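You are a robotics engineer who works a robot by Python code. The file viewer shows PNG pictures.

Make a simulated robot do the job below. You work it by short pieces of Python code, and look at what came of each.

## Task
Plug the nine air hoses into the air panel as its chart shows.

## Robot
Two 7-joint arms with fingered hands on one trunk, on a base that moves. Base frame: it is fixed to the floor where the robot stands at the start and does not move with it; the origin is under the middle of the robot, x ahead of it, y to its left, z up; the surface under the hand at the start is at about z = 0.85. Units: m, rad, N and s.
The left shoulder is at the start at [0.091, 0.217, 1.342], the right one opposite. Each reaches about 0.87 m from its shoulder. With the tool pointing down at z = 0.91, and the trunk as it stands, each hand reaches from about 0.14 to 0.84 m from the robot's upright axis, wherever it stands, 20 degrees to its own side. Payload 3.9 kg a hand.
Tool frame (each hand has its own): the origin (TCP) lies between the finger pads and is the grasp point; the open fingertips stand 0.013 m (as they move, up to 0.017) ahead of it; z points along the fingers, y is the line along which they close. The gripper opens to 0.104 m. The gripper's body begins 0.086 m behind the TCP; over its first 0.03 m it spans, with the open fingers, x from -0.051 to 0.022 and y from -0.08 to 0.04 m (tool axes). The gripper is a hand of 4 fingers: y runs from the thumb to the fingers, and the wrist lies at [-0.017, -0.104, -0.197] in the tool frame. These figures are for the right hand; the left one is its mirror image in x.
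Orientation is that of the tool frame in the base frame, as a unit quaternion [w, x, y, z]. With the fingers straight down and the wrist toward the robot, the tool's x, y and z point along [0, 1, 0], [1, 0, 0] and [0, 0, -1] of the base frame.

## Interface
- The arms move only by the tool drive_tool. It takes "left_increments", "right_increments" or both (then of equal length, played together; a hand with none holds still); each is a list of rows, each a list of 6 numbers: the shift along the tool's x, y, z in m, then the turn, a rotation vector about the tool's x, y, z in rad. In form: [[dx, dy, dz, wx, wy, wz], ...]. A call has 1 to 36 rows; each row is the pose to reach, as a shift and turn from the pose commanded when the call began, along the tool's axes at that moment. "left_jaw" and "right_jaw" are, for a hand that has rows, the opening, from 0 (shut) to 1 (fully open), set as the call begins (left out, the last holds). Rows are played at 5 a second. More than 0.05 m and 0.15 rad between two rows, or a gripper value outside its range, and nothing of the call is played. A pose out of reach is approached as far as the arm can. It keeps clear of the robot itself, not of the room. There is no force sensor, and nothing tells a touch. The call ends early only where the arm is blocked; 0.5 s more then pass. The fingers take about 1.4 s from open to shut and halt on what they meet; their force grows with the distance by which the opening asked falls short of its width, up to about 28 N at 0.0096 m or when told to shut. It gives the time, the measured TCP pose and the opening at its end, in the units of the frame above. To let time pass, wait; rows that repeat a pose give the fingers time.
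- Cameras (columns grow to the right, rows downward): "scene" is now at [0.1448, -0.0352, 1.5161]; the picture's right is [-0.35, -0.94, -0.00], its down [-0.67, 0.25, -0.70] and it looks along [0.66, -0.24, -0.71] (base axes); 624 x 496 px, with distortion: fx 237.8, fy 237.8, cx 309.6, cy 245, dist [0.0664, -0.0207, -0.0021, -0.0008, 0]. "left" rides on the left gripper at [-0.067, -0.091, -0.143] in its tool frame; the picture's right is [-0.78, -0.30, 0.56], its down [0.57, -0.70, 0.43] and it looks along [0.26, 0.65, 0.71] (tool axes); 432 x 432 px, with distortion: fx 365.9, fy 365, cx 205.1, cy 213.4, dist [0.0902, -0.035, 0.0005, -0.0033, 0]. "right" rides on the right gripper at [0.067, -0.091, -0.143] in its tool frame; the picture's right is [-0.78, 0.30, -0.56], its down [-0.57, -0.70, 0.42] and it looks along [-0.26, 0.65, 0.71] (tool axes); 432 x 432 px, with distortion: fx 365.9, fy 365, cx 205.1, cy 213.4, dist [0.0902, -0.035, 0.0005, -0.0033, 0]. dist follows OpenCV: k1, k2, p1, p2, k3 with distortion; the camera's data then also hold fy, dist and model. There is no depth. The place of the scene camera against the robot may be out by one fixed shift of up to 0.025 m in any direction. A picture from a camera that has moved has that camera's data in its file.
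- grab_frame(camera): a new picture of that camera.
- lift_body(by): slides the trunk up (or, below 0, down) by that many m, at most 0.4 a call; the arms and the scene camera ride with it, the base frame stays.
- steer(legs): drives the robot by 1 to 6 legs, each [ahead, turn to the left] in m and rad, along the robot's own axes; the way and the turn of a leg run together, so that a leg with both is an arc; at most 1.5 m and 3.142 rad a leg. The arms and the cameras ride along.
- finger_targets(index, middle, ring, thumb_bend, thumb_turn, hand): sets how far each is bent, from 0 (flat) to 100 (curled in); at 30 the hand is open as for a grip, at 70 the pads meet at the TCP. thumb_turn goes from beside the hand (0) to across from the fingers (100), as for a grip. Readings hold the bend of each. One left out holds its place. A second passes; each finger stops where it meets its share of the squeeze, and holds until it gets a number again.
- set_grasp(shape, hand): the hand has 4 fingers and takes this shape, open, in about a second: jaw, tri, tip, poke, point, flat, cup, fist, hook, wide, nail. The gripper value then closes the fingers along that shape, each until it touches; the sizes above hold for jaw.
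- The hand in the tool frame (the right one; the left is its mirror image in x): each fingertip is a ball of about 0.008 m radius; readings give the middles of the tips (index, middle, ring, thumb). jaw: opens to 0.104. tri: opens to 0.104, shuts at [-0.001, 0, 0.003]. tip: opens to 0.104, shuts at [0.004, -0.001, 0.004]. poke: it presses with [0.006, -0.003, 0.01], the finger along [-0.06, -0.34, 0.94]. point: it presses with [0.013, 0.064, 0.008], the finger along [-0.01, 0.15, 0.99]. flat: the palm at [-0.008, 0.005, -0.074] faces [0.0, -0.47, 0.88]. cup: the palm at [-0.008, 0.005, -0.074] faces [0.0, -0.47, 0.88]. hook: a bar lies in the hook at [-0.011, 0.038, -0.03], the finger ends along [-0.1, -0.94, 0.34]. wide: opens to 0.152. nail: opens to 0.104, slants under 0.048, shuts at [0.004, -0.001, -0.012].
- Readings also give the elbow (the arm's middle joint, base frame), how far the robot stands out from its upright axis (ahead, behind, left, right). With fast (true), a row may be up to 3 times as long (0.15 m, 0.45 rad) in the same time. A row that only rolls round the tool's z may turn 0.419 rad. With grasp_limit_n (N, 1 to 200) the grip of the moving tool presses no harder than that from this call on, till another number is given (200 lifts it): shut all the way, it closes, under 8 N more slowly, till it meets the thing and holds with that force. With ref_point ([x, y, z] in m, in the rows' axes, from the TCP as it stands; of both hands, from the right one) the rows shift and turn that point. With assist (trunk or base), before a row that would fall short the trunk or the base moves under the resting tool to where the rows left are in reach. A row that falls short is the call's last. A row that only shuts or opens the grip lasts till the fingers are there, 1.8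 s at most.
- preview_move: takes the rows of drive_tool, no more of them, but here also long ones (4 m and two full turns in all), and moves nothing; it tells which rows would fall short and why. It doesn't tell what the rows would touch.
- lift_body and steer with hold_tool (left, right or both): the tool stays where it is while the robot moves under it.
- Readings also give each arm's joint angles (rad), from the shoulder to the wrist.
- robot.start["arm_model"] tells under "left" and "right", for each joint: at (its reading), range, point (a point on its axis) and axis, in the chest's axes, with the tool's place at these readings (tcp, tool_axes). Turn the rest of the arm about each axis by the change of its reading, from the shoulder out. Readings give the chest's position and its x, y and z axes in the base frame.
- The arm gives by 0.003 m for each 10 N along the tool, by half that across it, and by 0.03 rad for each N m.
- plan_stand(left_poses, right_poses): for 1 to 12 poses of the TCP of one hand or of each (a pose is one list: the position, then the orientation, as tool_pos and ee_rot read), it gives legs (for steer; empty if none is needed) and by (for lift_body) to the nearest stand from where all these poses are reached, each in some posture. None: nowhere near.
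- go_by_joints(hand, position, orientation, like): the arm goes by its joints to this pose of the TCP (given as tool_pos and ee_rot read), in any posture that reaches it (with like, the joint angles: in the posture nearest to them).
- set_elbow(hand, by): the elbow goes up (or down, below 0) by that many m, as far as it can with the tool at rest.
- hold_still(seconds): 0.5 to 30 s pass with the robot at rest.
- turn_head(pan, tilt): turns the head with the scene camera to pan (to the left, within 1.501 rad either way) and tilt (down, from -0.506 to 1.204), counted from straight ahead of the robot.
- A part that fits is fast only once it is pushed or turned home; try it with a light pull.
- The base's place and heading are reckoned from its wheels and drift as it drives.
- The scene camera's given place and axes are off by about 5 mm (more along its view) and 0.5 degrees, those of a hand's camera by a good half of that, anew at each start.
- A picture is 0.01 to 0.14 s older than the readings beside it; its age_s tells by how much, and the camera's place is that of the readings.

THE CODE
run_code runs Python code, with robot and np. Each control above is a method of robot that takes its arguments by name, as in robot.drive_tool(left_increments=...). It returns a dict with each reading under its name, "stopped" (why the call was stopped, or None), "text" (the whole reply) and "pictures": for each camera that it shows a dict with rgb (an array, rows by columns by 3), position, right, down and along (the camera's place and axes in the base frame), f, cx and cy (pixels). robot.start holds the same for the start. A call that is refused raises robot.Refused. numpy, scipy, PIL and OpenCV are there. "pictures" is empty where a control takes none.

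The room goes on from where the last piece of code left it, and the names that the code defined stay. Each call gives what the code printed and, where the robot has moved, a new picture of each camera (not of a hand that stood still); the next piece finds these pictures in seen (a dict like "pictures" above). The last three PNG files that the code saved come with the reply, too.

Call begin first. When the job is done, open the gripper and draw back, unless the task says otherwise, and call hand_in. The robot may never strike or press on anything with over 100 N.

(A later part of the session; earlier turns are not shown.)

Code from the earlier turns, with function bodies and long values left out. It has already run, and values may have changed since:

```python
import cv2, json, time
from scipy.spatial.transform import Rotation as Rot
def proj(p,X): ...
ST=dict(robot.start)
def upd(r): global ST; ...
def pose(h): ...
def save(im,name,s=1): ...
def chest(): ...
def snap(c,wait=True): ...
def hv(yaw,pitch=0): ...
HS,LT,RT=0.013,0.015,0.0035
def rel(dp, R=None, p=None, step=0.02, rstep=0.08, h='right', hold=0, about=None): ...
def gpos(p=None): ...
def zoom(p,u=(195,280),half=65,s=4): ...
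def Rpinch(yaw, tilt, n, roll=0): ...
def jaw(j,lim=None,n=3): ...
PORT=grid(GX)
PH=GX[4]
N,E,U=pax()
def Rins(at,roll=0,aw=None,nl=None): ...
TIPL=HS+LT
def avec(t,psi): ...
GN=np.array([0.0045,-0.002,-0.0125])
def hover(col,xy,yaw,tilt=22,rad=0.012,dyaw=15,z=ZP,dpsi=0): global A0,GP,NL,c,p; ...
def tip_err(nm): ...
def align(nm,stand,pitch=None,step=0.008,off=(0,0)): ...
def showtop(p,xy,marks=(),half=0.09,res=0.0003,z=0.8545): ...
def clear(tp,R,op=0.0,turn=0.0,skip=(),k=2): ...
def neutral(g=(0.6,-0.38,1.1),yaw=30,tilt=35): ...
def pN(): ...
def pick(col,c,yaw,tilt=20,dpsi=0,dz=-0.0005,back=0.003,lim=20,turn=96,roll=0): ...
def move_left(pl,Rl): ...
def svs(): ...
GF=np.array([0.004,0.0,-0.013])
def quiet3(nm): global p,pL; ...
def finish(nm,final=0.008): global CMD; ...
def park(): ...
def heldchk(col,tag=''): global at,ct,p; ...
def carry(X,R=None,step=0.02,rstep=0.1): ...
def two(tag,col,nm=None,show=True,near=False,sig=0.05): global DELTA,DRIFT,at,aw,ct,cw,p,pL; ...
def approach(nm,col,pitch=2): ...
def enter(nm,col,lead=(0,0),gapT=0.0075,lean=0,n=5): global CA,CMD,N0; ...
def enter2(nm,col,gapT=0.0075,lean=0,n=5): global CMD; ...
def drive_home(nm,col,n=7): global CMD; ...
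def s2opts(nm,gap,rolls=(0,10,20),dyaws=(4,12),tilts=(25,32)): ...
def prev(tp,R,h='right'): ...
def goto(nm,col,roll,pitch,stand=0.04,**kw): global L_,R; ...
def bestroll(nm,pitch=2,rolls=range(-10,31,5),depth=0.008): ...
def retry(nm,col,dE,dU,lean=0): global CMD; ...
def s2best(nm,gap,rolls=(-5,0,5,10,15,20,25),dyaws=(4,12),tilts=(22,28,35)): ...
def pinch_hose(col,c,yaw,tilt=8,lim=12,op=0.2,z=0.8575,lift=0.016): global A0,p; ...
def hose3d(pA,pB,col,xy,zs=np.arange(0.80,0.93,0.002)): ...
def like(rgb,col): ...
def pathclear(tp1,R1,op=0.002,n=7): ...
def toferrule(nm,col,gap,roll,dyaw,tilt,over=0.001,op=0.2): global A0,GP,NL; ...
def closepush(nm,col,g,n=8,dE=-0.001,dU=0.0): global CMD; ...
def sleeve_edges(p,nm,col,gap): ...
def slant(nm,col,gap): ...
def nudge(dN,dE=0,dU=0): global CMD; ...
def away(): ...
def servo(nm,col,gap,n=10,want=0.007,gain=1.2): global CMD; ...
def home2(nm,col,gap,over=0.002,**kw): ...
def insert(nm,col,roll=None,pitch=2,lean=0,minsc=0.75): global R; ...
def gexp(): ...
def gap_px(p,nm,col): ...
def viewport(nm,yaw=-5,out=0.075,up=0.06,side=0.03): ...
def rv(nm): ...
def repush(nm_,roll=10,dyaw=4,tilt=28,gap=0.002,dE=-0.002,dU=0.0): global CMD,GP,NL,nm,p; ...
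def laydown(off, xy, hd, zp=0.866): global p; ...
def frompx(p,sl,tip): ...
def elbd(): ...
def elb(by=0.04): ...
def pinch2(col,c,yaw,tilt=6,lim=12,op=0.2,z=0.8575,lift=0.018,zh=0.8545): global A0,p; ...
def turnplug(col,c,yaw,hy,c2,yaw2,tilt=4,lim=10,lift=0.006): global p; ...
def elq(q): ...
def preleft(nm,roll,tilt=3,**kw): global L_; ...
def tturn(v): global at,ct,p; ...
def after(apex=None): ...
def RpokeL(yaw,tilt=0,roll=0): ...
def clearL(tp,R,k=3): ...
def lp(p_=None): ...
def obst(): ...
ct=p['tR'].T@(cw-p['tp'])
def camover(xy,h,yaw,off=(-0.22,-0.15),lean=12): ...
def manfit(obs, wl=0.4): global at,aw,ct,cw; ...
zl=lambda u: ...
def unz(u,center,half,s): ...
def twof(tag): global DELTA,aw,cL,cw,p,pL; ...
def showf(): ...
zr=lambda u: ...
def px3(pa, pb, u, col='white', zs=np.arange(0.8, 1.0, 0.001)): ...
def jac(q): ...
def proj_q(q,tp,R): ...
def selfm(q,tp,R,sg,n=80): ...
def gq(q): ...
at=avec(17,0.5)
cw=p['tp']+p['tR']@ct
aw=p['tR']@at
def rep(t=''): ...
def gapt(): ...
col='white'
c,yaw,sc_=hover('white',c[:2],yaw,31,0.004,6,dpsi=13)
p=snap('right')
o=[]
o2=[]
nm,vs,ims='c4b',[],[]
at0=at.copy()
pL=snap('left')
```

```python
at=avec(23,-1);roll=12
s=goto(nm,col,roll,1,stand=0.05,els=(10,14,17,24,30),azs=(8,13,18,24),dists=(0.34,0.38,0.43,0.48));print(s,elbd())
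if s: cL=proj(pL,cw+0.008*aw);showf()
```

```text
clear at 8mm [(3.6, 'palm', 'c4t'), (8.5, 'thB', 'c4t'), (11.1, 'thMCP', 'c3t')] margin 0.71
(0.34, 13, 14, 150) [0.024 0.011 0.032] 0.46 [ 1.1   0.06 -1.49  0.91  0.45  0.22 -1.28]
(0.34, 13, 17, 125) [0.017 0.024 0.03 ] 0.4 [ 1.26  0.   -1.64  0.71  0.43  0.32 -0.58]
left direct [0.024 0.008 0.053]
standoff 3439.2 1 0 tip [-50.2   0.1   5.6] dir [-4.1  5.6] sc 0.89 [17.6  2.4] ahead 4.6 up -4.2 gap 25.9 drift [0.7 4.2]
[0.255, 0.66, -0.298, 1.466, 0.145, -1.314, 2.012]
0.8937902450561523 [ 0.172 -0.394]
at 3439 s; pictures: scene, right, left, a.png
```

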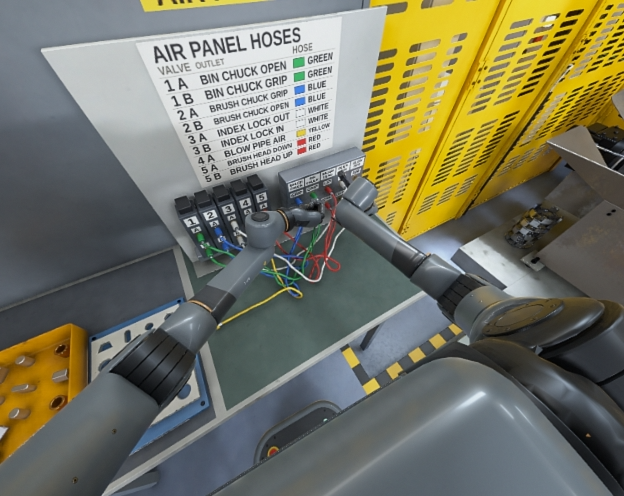

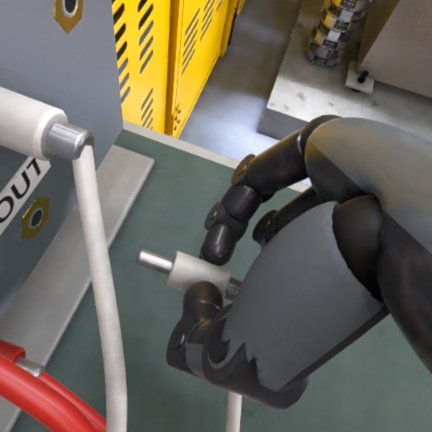

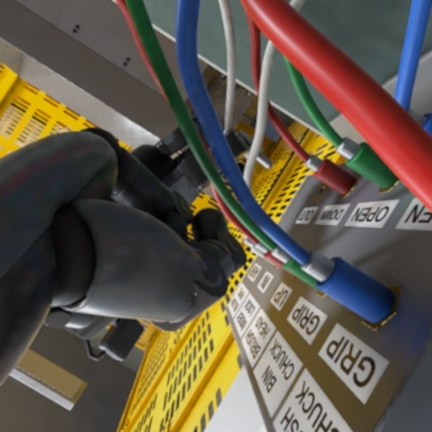

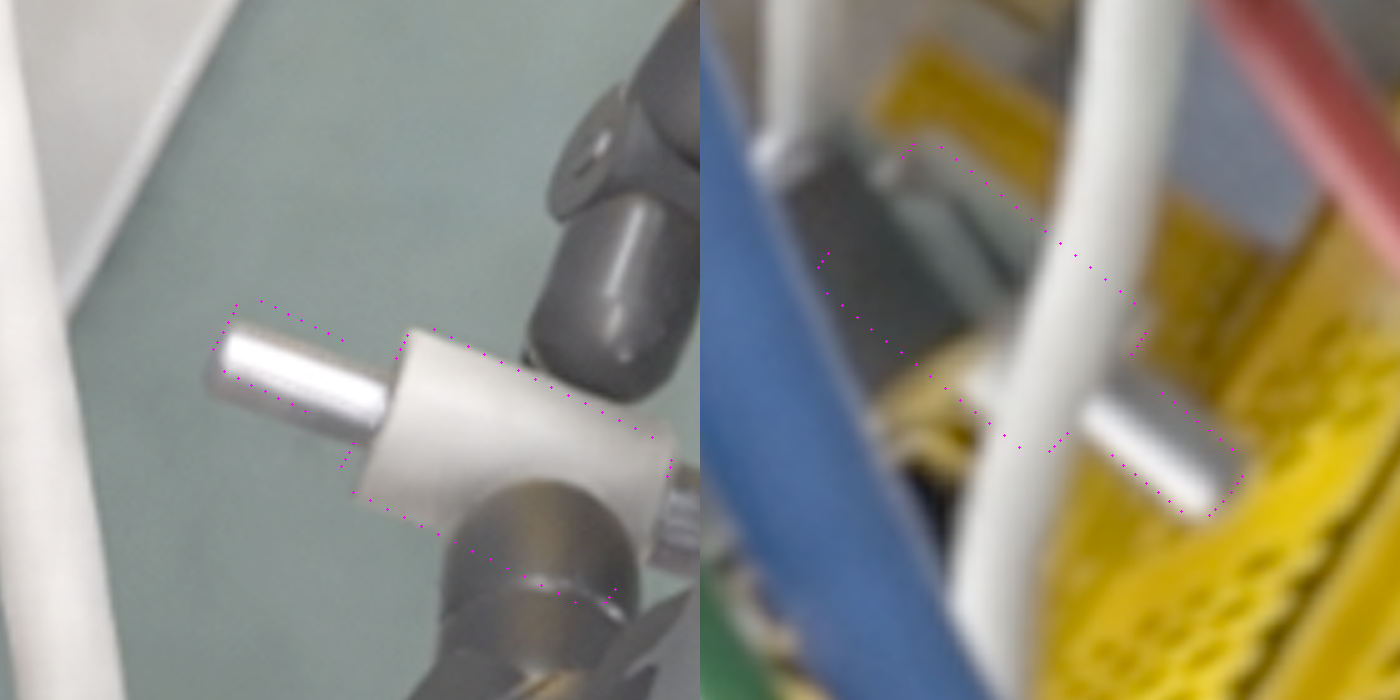

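```python
zr=lambda u:unz(u,(165,255),70,5);zl=lambda u:unz((u[0]-700,u[1]),cL,35,10)
manfit([(p,zr((211,358)),HS+LT),(p,zr((385,412)),HS),(p,zr((680,518)),-HS-0.005),(pL,zl((1228,487)),HS+LT),(pL,zl((1105,385)),HS+0.0005),(pL,zl((790,160)),-HS-0.011)])
showf();print(ct)
for pt in(1,3,5,7):
  for rl in(0,5,10,15):
    R=Rins(at,rl,hv(np.degrees(PH),pt));print(pt,rl,clear(PORT[nm]+N*0.007-R@(ct+TIPL*at),R,0,0.008,k=3))
```

```text
man [ 0.3 -0.4  1.3  0.6 -1.  -0.3  0.2  0.4  0.  -0.5 -1.3  0.4] tip [-50.1  -2.8   5.3] dir [3.5 5.4] [19.2 -5. ] ahead 4.8 up -4.1 gap 25.9
[ 0.01   -0.0046 -0.0067]
1 0 [(-6.0, 'cam', 'outlets'), (-3.2, 'thB', 'c3t'), (2.9, 'palm', 'c4t')]
1 5 [(0.7, 'palm', 'c4t'), (1.4, 'cam', 'outlets'), (2.0, 'thB', 'c3t')]
1 10 [(-0.6, 'palm', 'c4t'), (7.8, 'thB', 'c4t'), (8.1, 'cam', 'outlets')]
1 15 [(-1.1, 'palm', 'c4t'), (2.9, 'thB', 'c4t'), (11.7, 'thMCP', 'c3t')]
3 0 [(-2.3, 'cam', 'outlets'), (-1.3, 'thB', 'c3t'), (4.9, 'palm', 'c4t')]
3 5 [(2.8, 'palm', 'c4t'), (3.4, 'thB', 'c3t'), (3.7, 'cam', 'outlets')]
3 10 [(1.7, 'palm', 'c4t'), (8.7, 'thB', 'c4t'), (9.2, 'thB', 'c3t')]
3 15 [(1.3, 'palm', 'c4t'), (4.0, 'thB', 'c4t'), (12.8, 'thMCP', 'c3t')]
5 0 [(0.8, 'thB', 'c3t'), (2.3, 'cam', 'outlets'), (7.0, 'palm', 'c4t')]
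5 5 [(5.0, 'thB', 'c3t'), (5.1, 'palm', 'c4t'), (7.2, 'cam', 'outlets')]
5 10 [(4.1, 'palm', 'c4t'), (10.0, 'thB', 'c4t'), (10.4, 'thB', 'c3t')]
5 15 [(3.8, 'palm', 'c4t'), (5.4, 'thB', 'c4t'), (13.9, 'thMCP', 'c3t')]
7 0 [(3.0, 'thB', 'c3t'), (7.2, 'cam', 'outlets'), (7.4, 'thIP', 'c3b')]
7 5 [(6.8, 'thB', 'c3t'), (7.4, 'palm', 'c4t'), (9.3, 'thIP', 'c3b')]
7 10 [(6.5, 'palm', 'c4t'), (11.4, 'thB', 'c4t'), (11.6, 'thIP', 'c3b')]
7 15 [(6.4, 'palm', 'c4t'), (7.1, 'thB', 'c4t'), (14.2, 'thIP', 'c3b')]
at 3439 s; pictures: a.png
```

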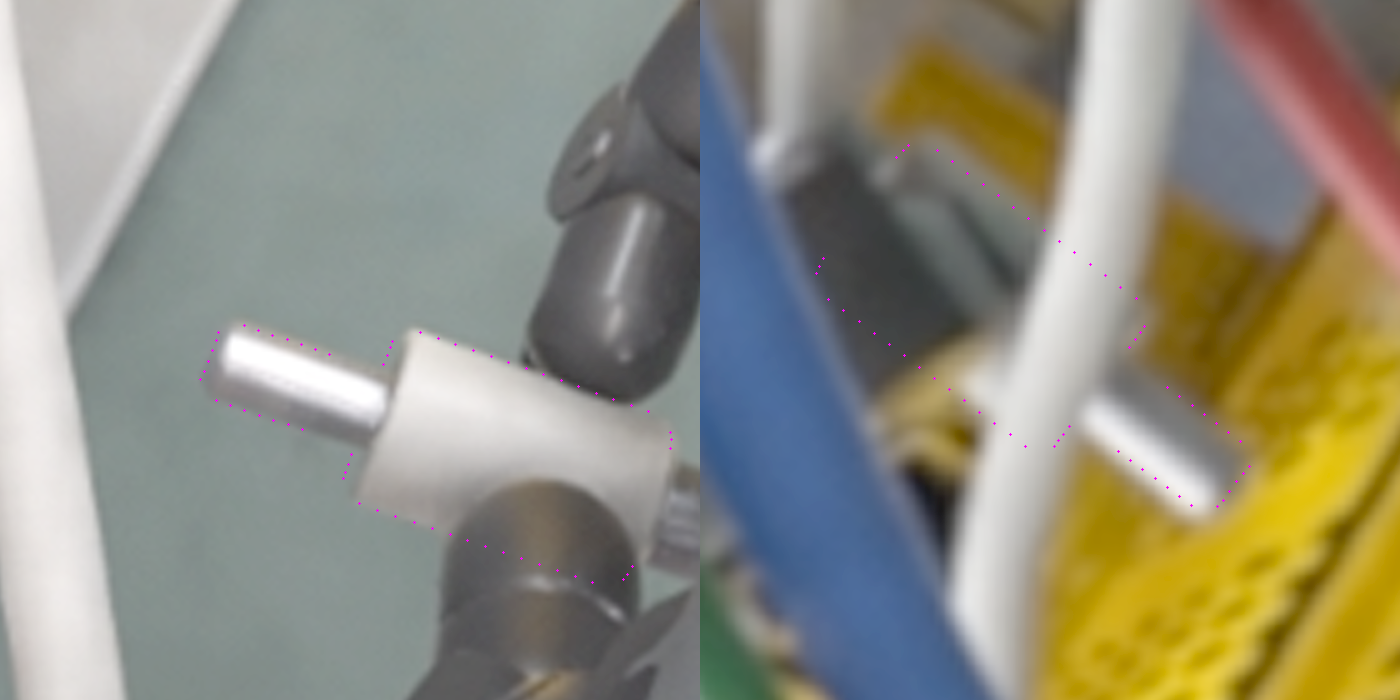

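```python
roll=8;R=Rins(at,roll,hv(np.degrees(PH),5))
rel(PORT[nm]-N*0.03-(cw+TIPL*aw),R,p,about=ct+TIPL*at,step=0.008,rstep=0.05);p=snap('right');cw=p['tp']+p['tR']@ct;aw=p['tR']@at
rel(PORT[nm]-N*0.014-(cw+TIPL*aw),R,p,about=ct+TIPL*at,step=0.006);twof('near')
```

```text
near 0.8 None tip [-13.7   1.6   0.2] dir [0.1 5.1] [-0.1 -0.7  0.3] [ 0.0084  0.0092 -0.013   0.0061 -0.0175 -0.0127]
at 3443 s; pictures: scene, right, a.png
```

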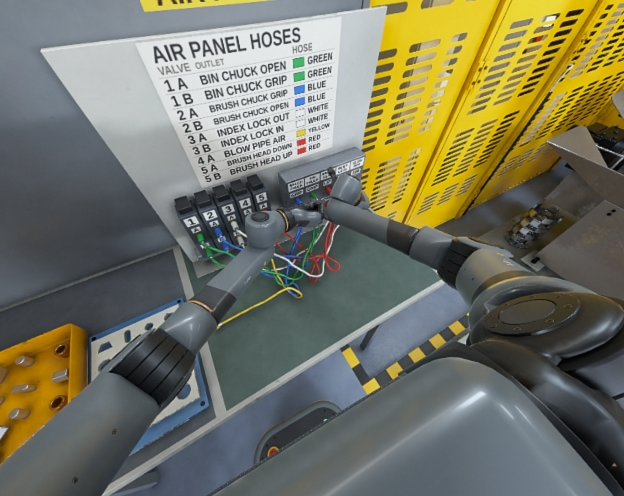

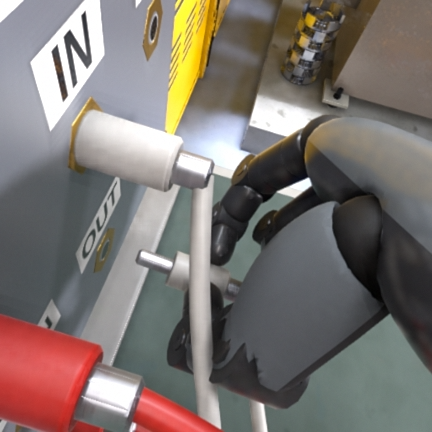

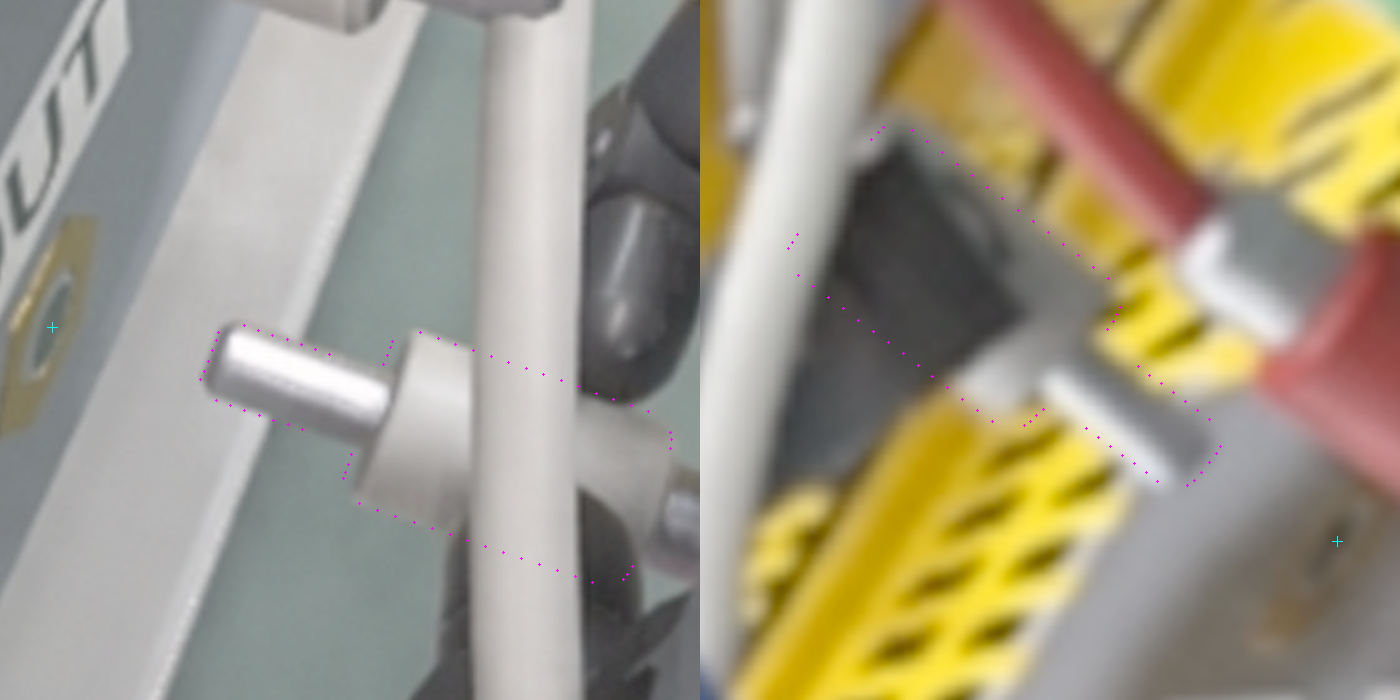

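```python
manfit([(p,zr((211,358)),HS+LT),(p,zr((385,412)),HS),(p,zr((680,520)),-HS-0.005),(pL,zl((1192,474)),HS+LT),(pL,zl((1062,362)),HS+0.0005),(pL,zl((748,125)),-HS-0.011)])
align(nm,0.0045,None,0.005);twof('mouth');vs=[];svs();save(vs[-1],'b.png');print(clear(p['tp'],p['tR'],0,0.008,k=3))
```

```text
man [ 0.2 -0.4  1.1  0.7 -1.2 -0.3 -0.   0.3  0.4 -0.5 -0.6  0.4] tip [-14.    1.1   1.2] dir [0.4 6.3] [18.1 -5.4] ahead 4.4 up -4.6 gap 26.8
mouth 1.4 None tip [-4.3  0.2 -0.3] dir [0.4 6.3] [-0.2 -1.3  0.6] [ 0.0084  0.0092 -0.013   0.0061 -0.0175 -0.0127]
[(13.2, 'thIP', 'c3b'), (15.2, 'palm', 'c4t'), (16.8, 'thMCP', 'c3t')]
at 3445 s; pictures: scene, right, a.png, b.png
```

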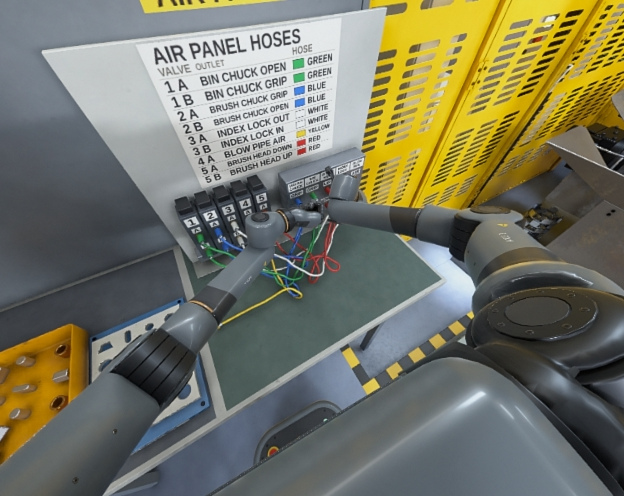

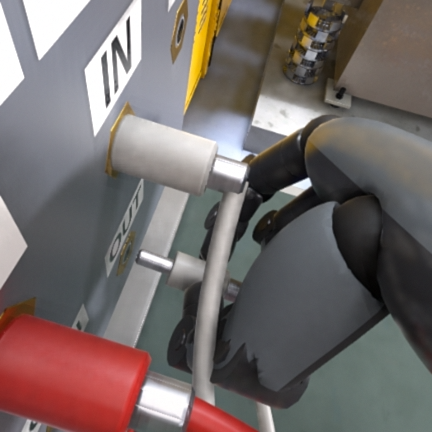

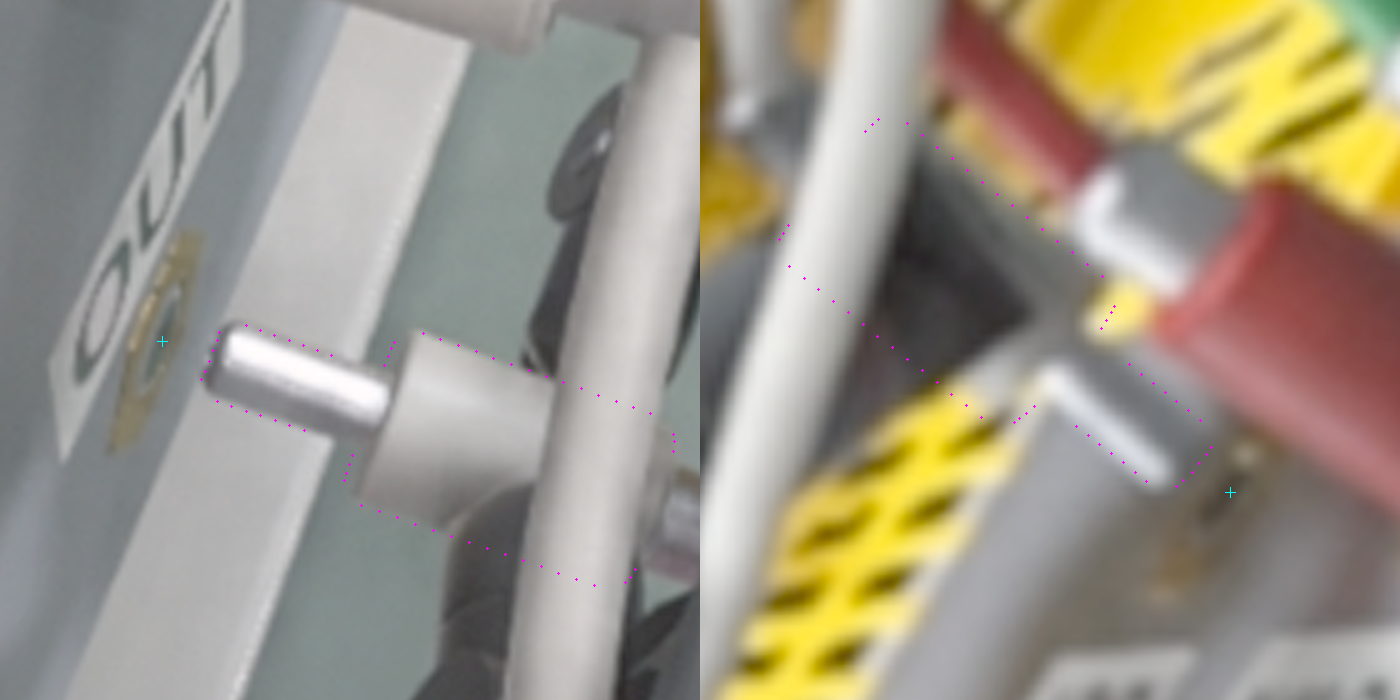

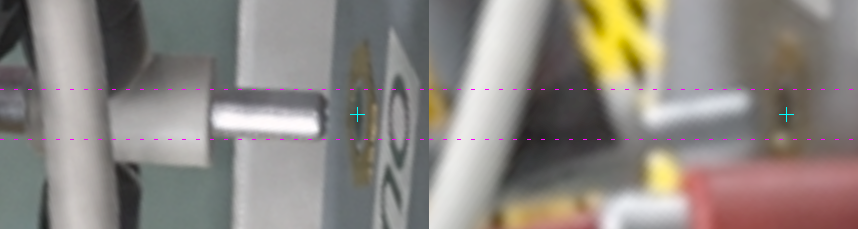

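```python
e=tip_err(nm);N0=pN()-DELTA@N-e[0];m=(p['tips'][0]+p['tips'][3])/2;CA=ct-((ct-m)@at)*at
rel(-e[1]*E-(e[2]-0.0003)*U+N*(-e[0]-0.002),None,p,step=0.003)
rel(N*0.005+U*0.0004,None,p,step=0.0025);CMD=N0+0.003;quiet3(nm)
def st1():
    d=p['tp']+DELTA+p['tR']@CA-PORT[nm];print('depth %.1f over %.1f'%((pN()-N0)*1e3,(CMD-pN())*1e3),'lat',np.round([d@E*1e3,d[2]*1e3],1),clear(p['tp']+DELTA,p['tR'],0,0.008,k=1),p['tips'][[0,3]].ravel())
st1()
if CMD-pN()<0.0022:
    rel(N*0.003+U*0.001,None,p,step=0.002);CMD+=0.003;quiet3(nm);st1()
save(np.vstack(vs[-3:]),'b.png')
```

```text
depth 2.0 over 1.0 lat [ 0.1 -1.9] [(9.0, 'palm', 'c4t')] [ 0.0084  0.0092 -0.013   0.0061 -0.0175 -0.0127]
depth 4.3 over 1.7 lat [ 1.2 -2.5] [(6.7, 'palm', 'c4t')] [ 0.0084  0.0092 -0.013   0.0043 -0.0173 -0.0124]
at 3449 s; pictures: scene, right, b.png
```

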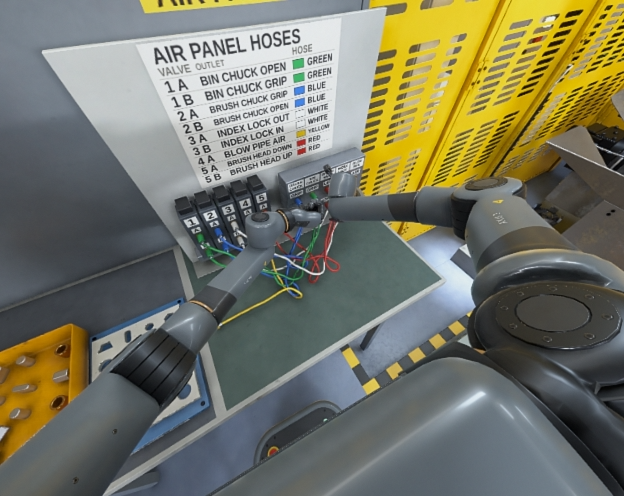

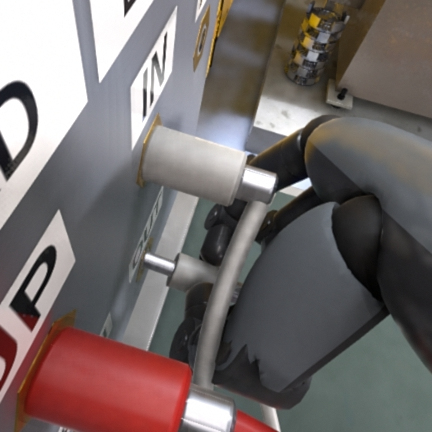

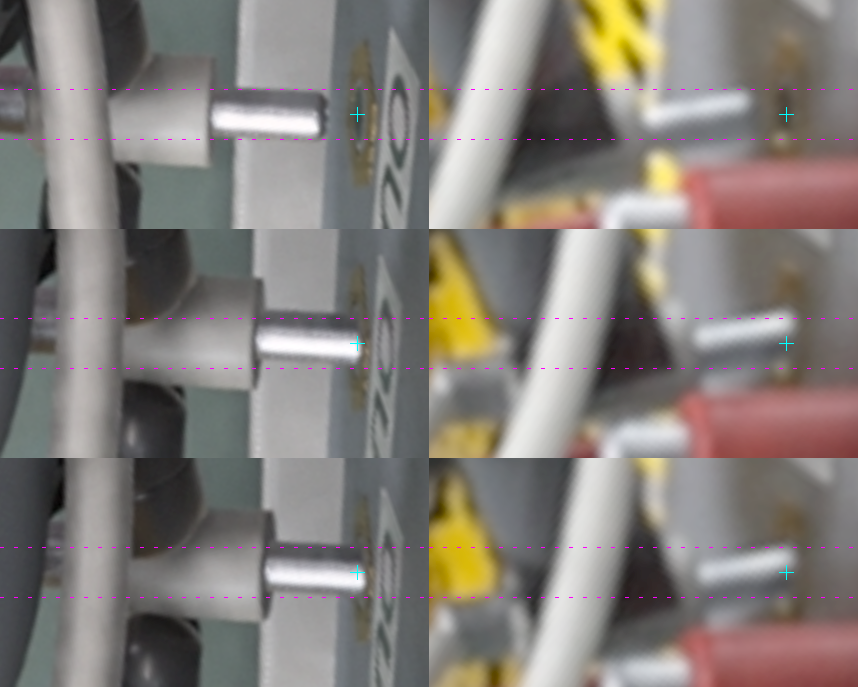

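```python
rel(U*0.003-E*0.001,None,p,step=0.0015);quiet3(nm);st1()
rel(U*0.002+N*0.001,None,p,step=0.0015);CMD+=0.001;quiet3(nm);st1()
save(np.vstack(vs[-2:]),'b.png');print(ST['right_gripper_width'])
```

```text
depth 4.3 over 1.7 lat [0.5 1.1] [(6.9, 'palm', 'c4t')] [ 0.0084  0.0092 -0.013   0.0043 -0.0173 -0.0124]
depth 5.3 over 1.7 lat [0.2 4.2] [(6.4, 'palm', 'c4t')] [ 0.0084  0.0092 -0.013   0.0043 -0.0173 -0.0124]
0.0113
at 3452 s; pictures: scene, right, b.png
```

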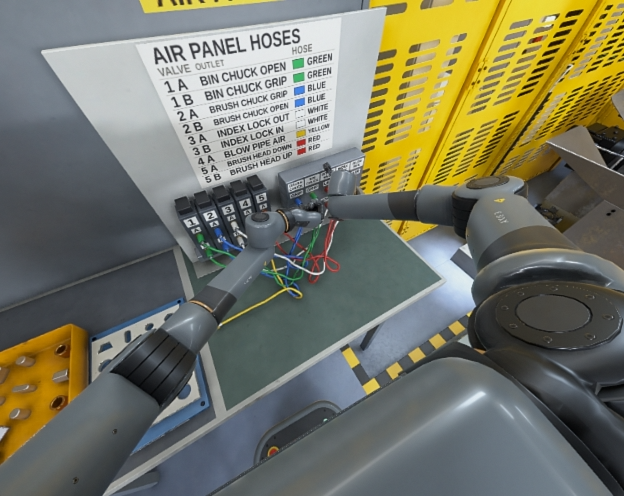

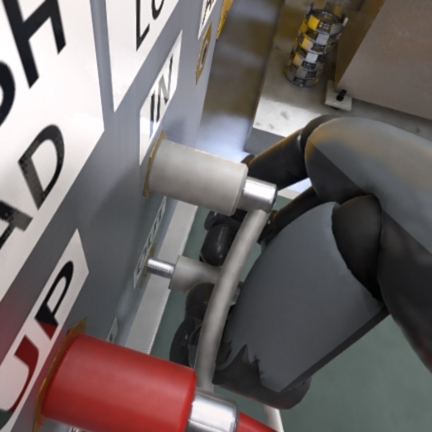

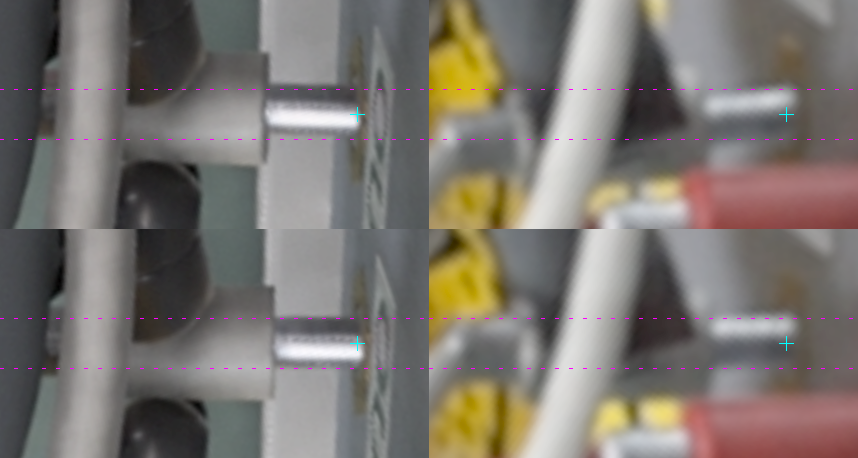

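```python
R=Rot.from_rotvec(E*np.radians(4)).as_matrix()@p['tR'];m=(p['tips'][0]+p['tips'][3])/2;CG=np.array([m[0],CA[1],CA[2]])
n0=pN();rel(N*0.003,R,p,step=0.0015,rstep=0.03,about=CG);CMD+=0.003;quiet3(nm);st1()
save(np.vstack(vs[-2:]),'b.png');print(ST['right_gripper_width'])
```

```text
depth 7.3 over 2.7 lat [1.3 3.1] [(8.3, 'palm', 'c4t')] [ 0.0084  0.0092 -0.013   0.0043 -0.0173 -0.0124]
0.0114
at 3453 s; pictures: scene, right, b.png
```

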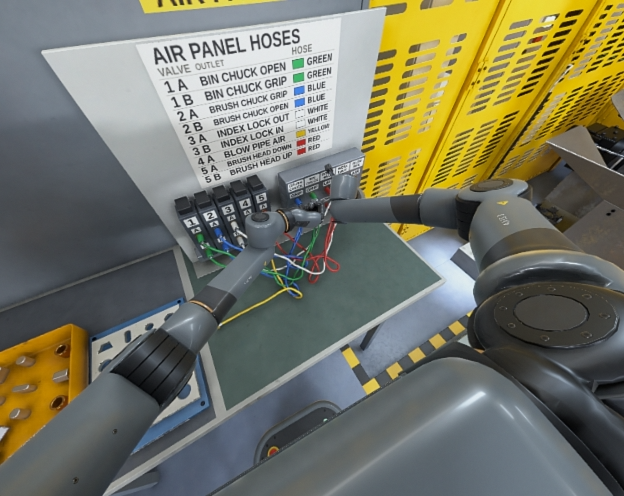

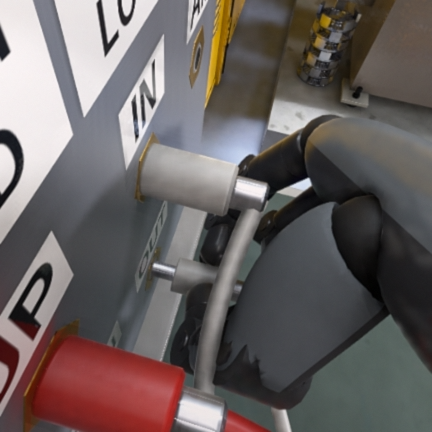

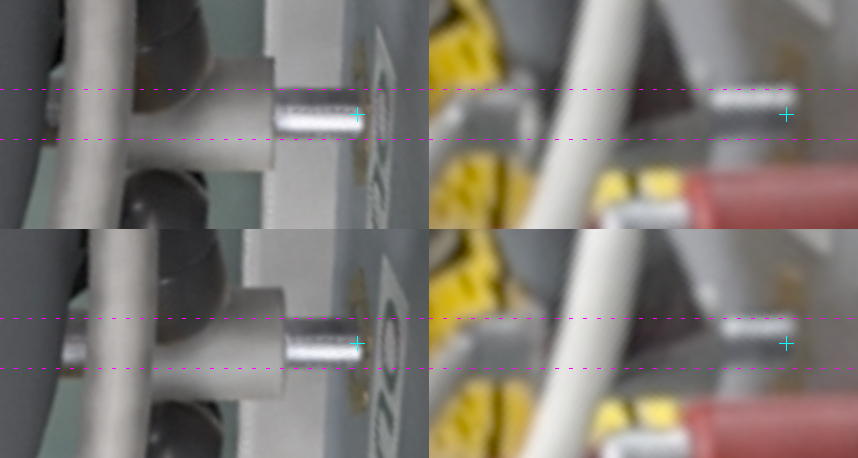

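```python
R=Rot.from_rotvec(E*np.radians(2)).as_matrix()@p['tR']
rel(N*0.002-E*0.001,R,p,step=0.0015,rstep=0.03,about=CG);CMD+=0.002;quiet3(nm);st1()
rel(N*0.002,None,p,step=0.0015);CMD+=0.002;quiet3(nm);st1()
save(np.vstack(vs[-2:]),'b.png');print(ST['right_gripper_width'])
```

```text
depth 10.0 over 2.0 lat [1. 4.] [(8.2, 'palm', 'c4t')] [ 0.0084  0.0092 -0.013   0.0043 -0.0173 -0.0124]
depth 11.9 over 2.1 lat [-0.1  3.4] [(6.4, 'palm', 'c4t')] [ 0.0084  0.0092 -0.013   0.0043 -0.0173 -0.0124]
0.0113
at 3456 s; pictures: scene, right, b.png
```

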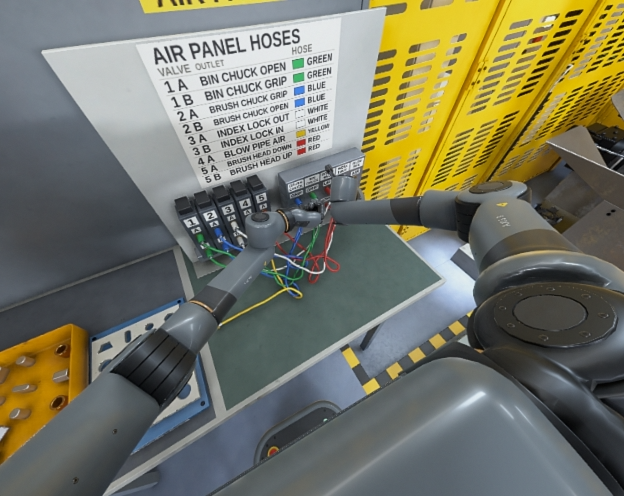

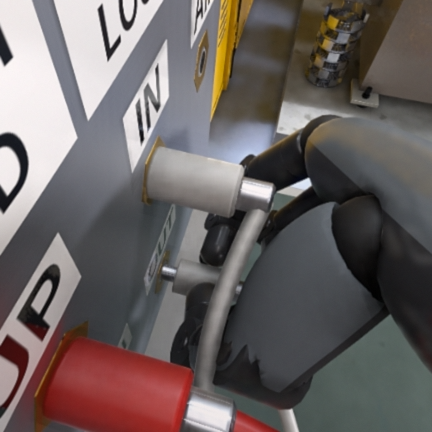

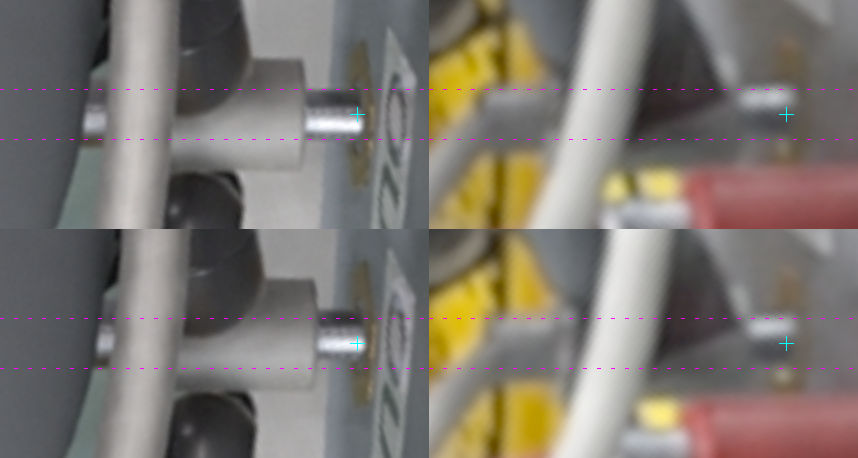

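```python
o_,cl=s2best(nm,0.0065,rolls=(8,12,15),dyaws=(2,6),tilts=(33,36))
R,_=Rpinch(np.degrees(PH)+o_['dyaw'],o_['tilt'],[0.0085,0.025,0.0008],o_['roll']);pcl=pathclear(PORT[nm]-N*(0.0065+0.034)-R@GN,R,op=0.002);print(pcl)
if min(pcl)[0]>0:
    rel(-N*max(CMD-pN(),0),None,p,step=0.003);jaw(0.2,200);GP,NL=GF.copy(),[0.0085,0.025,0.0008]
    rel(PORT[nm]-N*(0.0065+0.034)+U*0.001-E*0.0005-gpos(),R,about=GP,step=0.005,rstep=0.05);rep('open');print(ST['right_joint angles'])
    save(np.vstack(vs[-2:]),'b.png')
```

```text
s2 8 2 33 (10.4, 'thIP', 'c3b') m 0.60 left 0.022
[(7.0, 'palm', 'c4t'), (7.8, 'thIP', 'c3b'), (8.4, 'thIP', 'c3b'), (9.1, 'thIP', 'c3b'), (10.0, 'thIP', 'c3b'), (11.1, 'thIP', 'c3b'), (12.1, 'thIP', 'c3b')]
open [-39.5   0.7  -0.7] [ 0.0095  0.0174 -0.0122  0.0008 -0.0186 -0.0126] [0.1369 0.041  1.3491]
[0.778, 1.056, -1.246, 1.365, 0.672, -1.089, 2.838]
at 3460 s; pictures: scene, right, b.png
```

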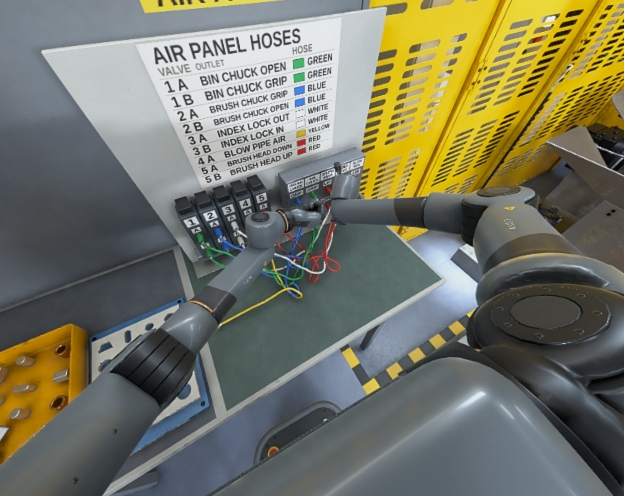

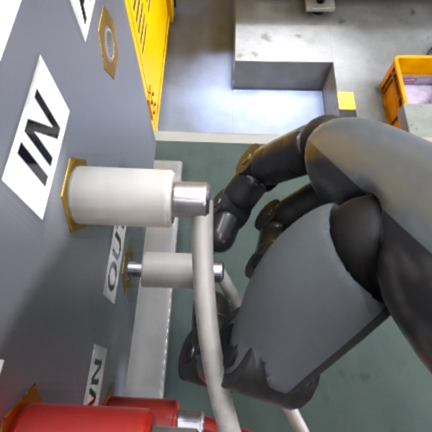

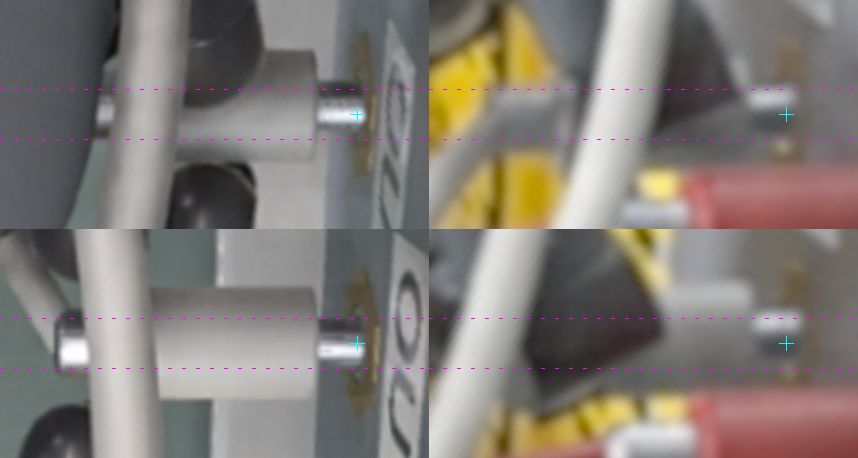

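```python
rel(PORT[nm]-N*0.0392-E*0.0008+U*0.0015-gpos(p),None,p,step=0.003);rep('set');jaw(0,5);rep('5N');jaw(0,14,n=2);rep('14N')
if gapt()>0.019 and abs(gpos(p)[2]-PORT[nm][2]-0.0015)<0.0025:
    rel(-E*0.0015,None,p);jaw(0,24,n=2);rep('24N');CMD=pN()
    for k in range(2):
        if gapt()<0.018 or abs(gpos(p)[2]-PORT[nm][2]-0.0015)>0.003: print('slip');break
        nudge(0.003,-0.001)
save(np.vstack(vs[-5:]),'b.png');print(gapt(),ST['right_joint angles'])
```

```text
set [-38.6  -2.7   2.1] [ 0.0095  0.0174 -0.0122  0.0006 -0.0199 -0.0131] [0.1369 0.041  1.3491]
5N [-38.7  -2.5   1.8] [ 0.008   0.0114 -0.011   0.     -0.011  -0.0126] [0.1369 0.0408 1.3491]
14N [-39.3  -2.    2.1] [ 0.008   0.0114 -0.011  -0.0006 -0.0093 -0.0131] [0.1373 0.0403 1.3491]
24N [-40.2  -2.6   3.3] [ 0.0076  0.0128 -0.0109  0.0003 -0.008  -0.0136] [0.1368 0.04   1.3488]
gap 6.9 over 1.6 lean [-2.1  5.3] pinch [-38.7  -2.1   2.9] [ 0.0128 -0.0063]
gap 5.4 over 3.0 lean [-2.9  5.5] pinch [-37.2  -3.1   1.5] [ 0.0128 -0.0056]
0.020765596548137016 [0.81, 1.054, -1.276, 1.363, 0.696, -1.101, 2.847]
at 3470 s; pictures: scene, right, b.png
```

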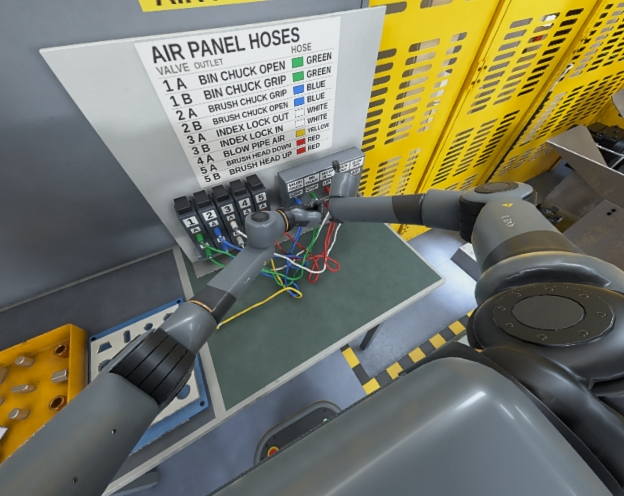

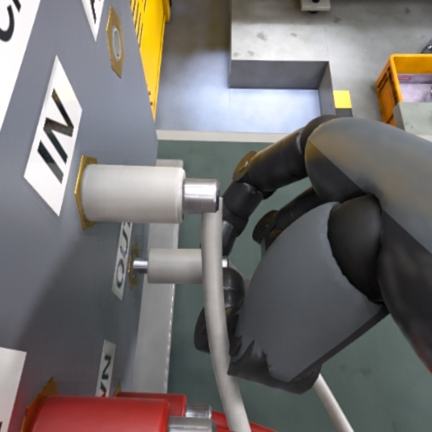

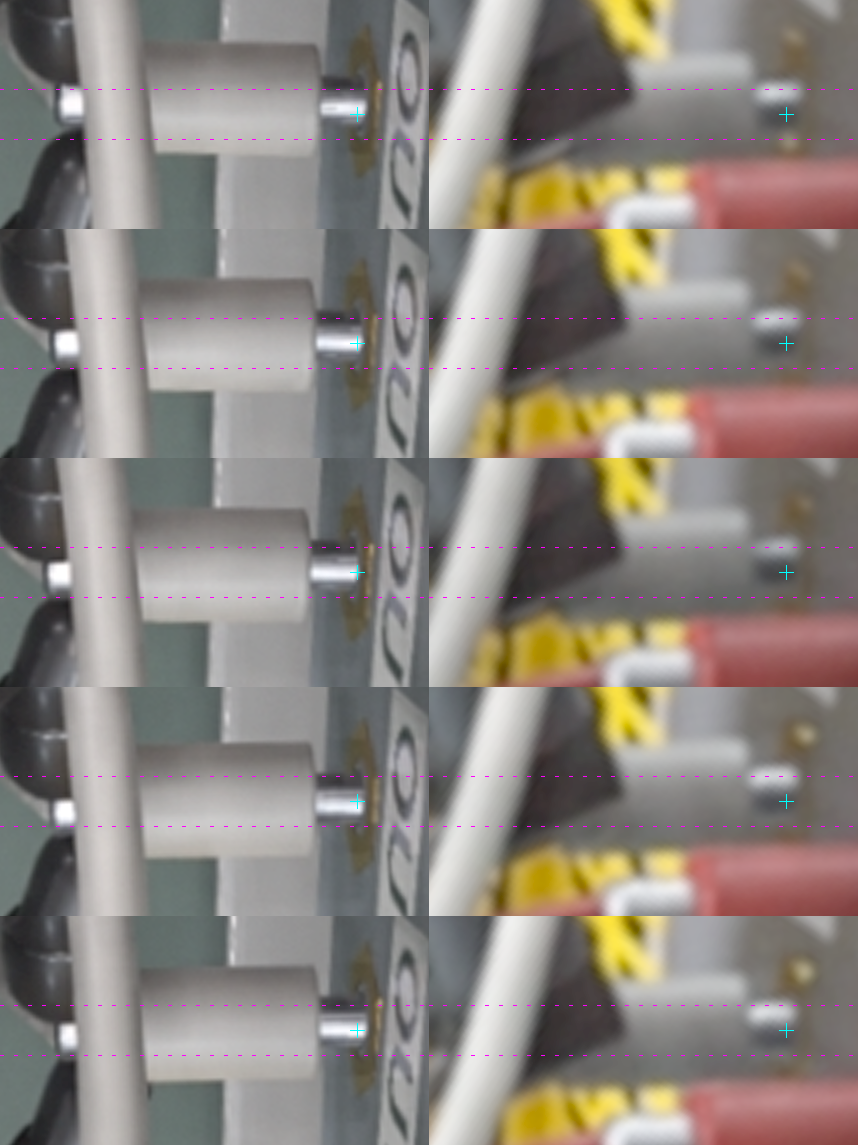

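```python
nudge(0.001,-0.0015,0.002);nudge(0.002,-0.0005,0.0005)
save(np.vstack(vs[-2:]),'b.png');print(gapt(),ST['right_joint angles'])
```

```text
gap 5.1 over 3.7 lean [-0.3  1. ] pinch [-36.9  -4.2   2.6] [ 0.0123 -0.0056]
gap 4.0 over 4.6 lean [-1.   1.4] pinch [-35.8  -4.1   2.5] [ 0.0123 -0.0056]
0.020536065835500234 [0.815, 1.047, -1.272, 1.358, 0.7, -1.11, 2.845]
at 3473 s; pictures: scene, b.png
```

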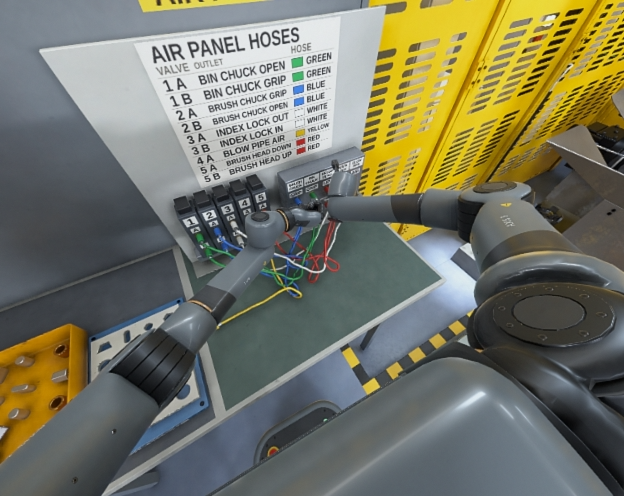

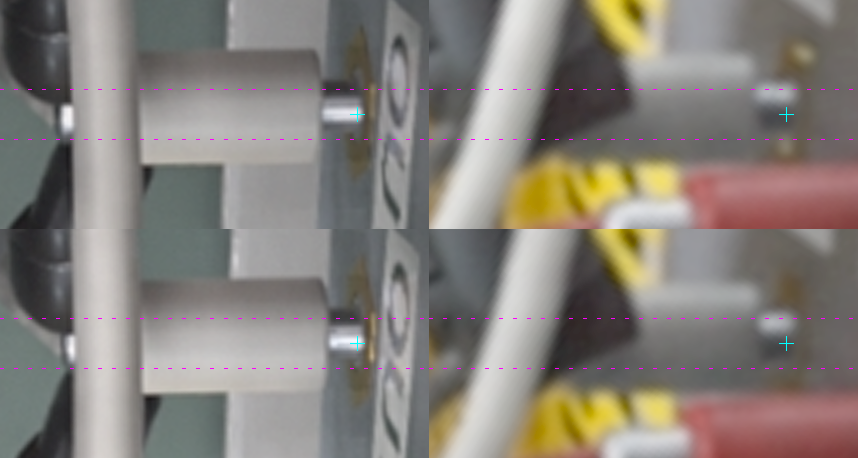

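```python
nudge(0.0025,-0.0005,0.0);nudge(0.0025,0,0)
if CMD-pN()<0.0075: nudge(0.002,0,0)
save(np.vstack(vs[-3:]),'b.png');print(gapt(),ST['right_joint angles'],clear(p['tp'],p['tR'],0,0,k=2))
```

```text
gap 3.0 over 6.1 lean [-0.8  0.2] pinch [-34.8  -3.    3.9] [ 0.0123 -0.0056]
gap 2.1 over 7.7 lean [-1.3  0.3] pinch [-33.9  -3.7   2.8] [ 0.0123 -0.0056]
0.020536065835500234 [0.881, 1.054, -1.377, 1.346, 0.745, -1.075, 2.882] [(7.7, 'thMCP', 'c3t'), (8.2, 'thIP', 'c3b')]
at 3475 s; pictures: scene, b.png
```

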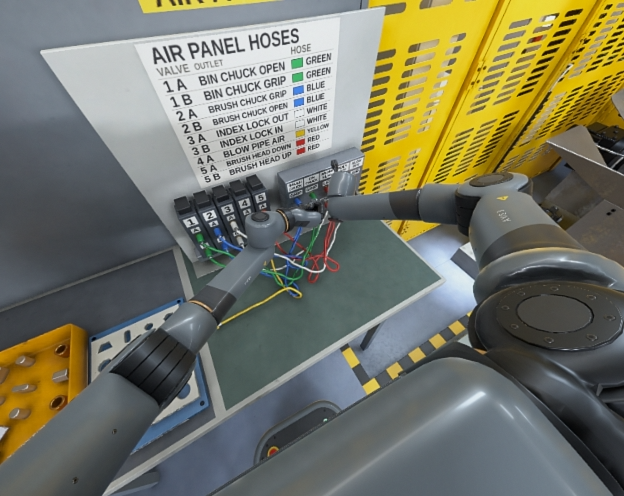

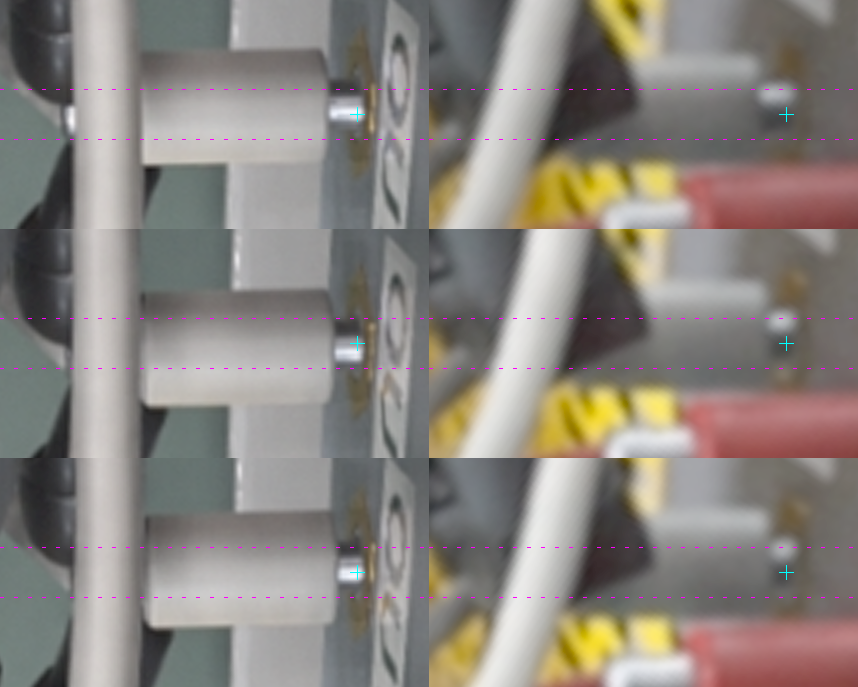

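```python
nudge(0.001,-0.0012,0.0)
if CMD-pN()<0.0085: nudge(0.0015,0,0)
save(np.vstack(vs[-2:]),'b.png');print(gapt(),ST['right_joint angles'])
```

```text
gap -0.7 over 5.9 lean [-0.6  0.2] pinch [-31.1  -4.2   2.8] [ 0.0123 -0.0056]
gap -2.7 over 5.4 lean [-1.4  0.4] pinch [-29.1  -3.4   2.8] [ 0.0123 -0.0056]
0.020545315767833795 [1.03, 1.07, -1.602, 1.347, 0.841, -1.004, 2.955]
at 3478 s; pictures: scene, right, b.png
```

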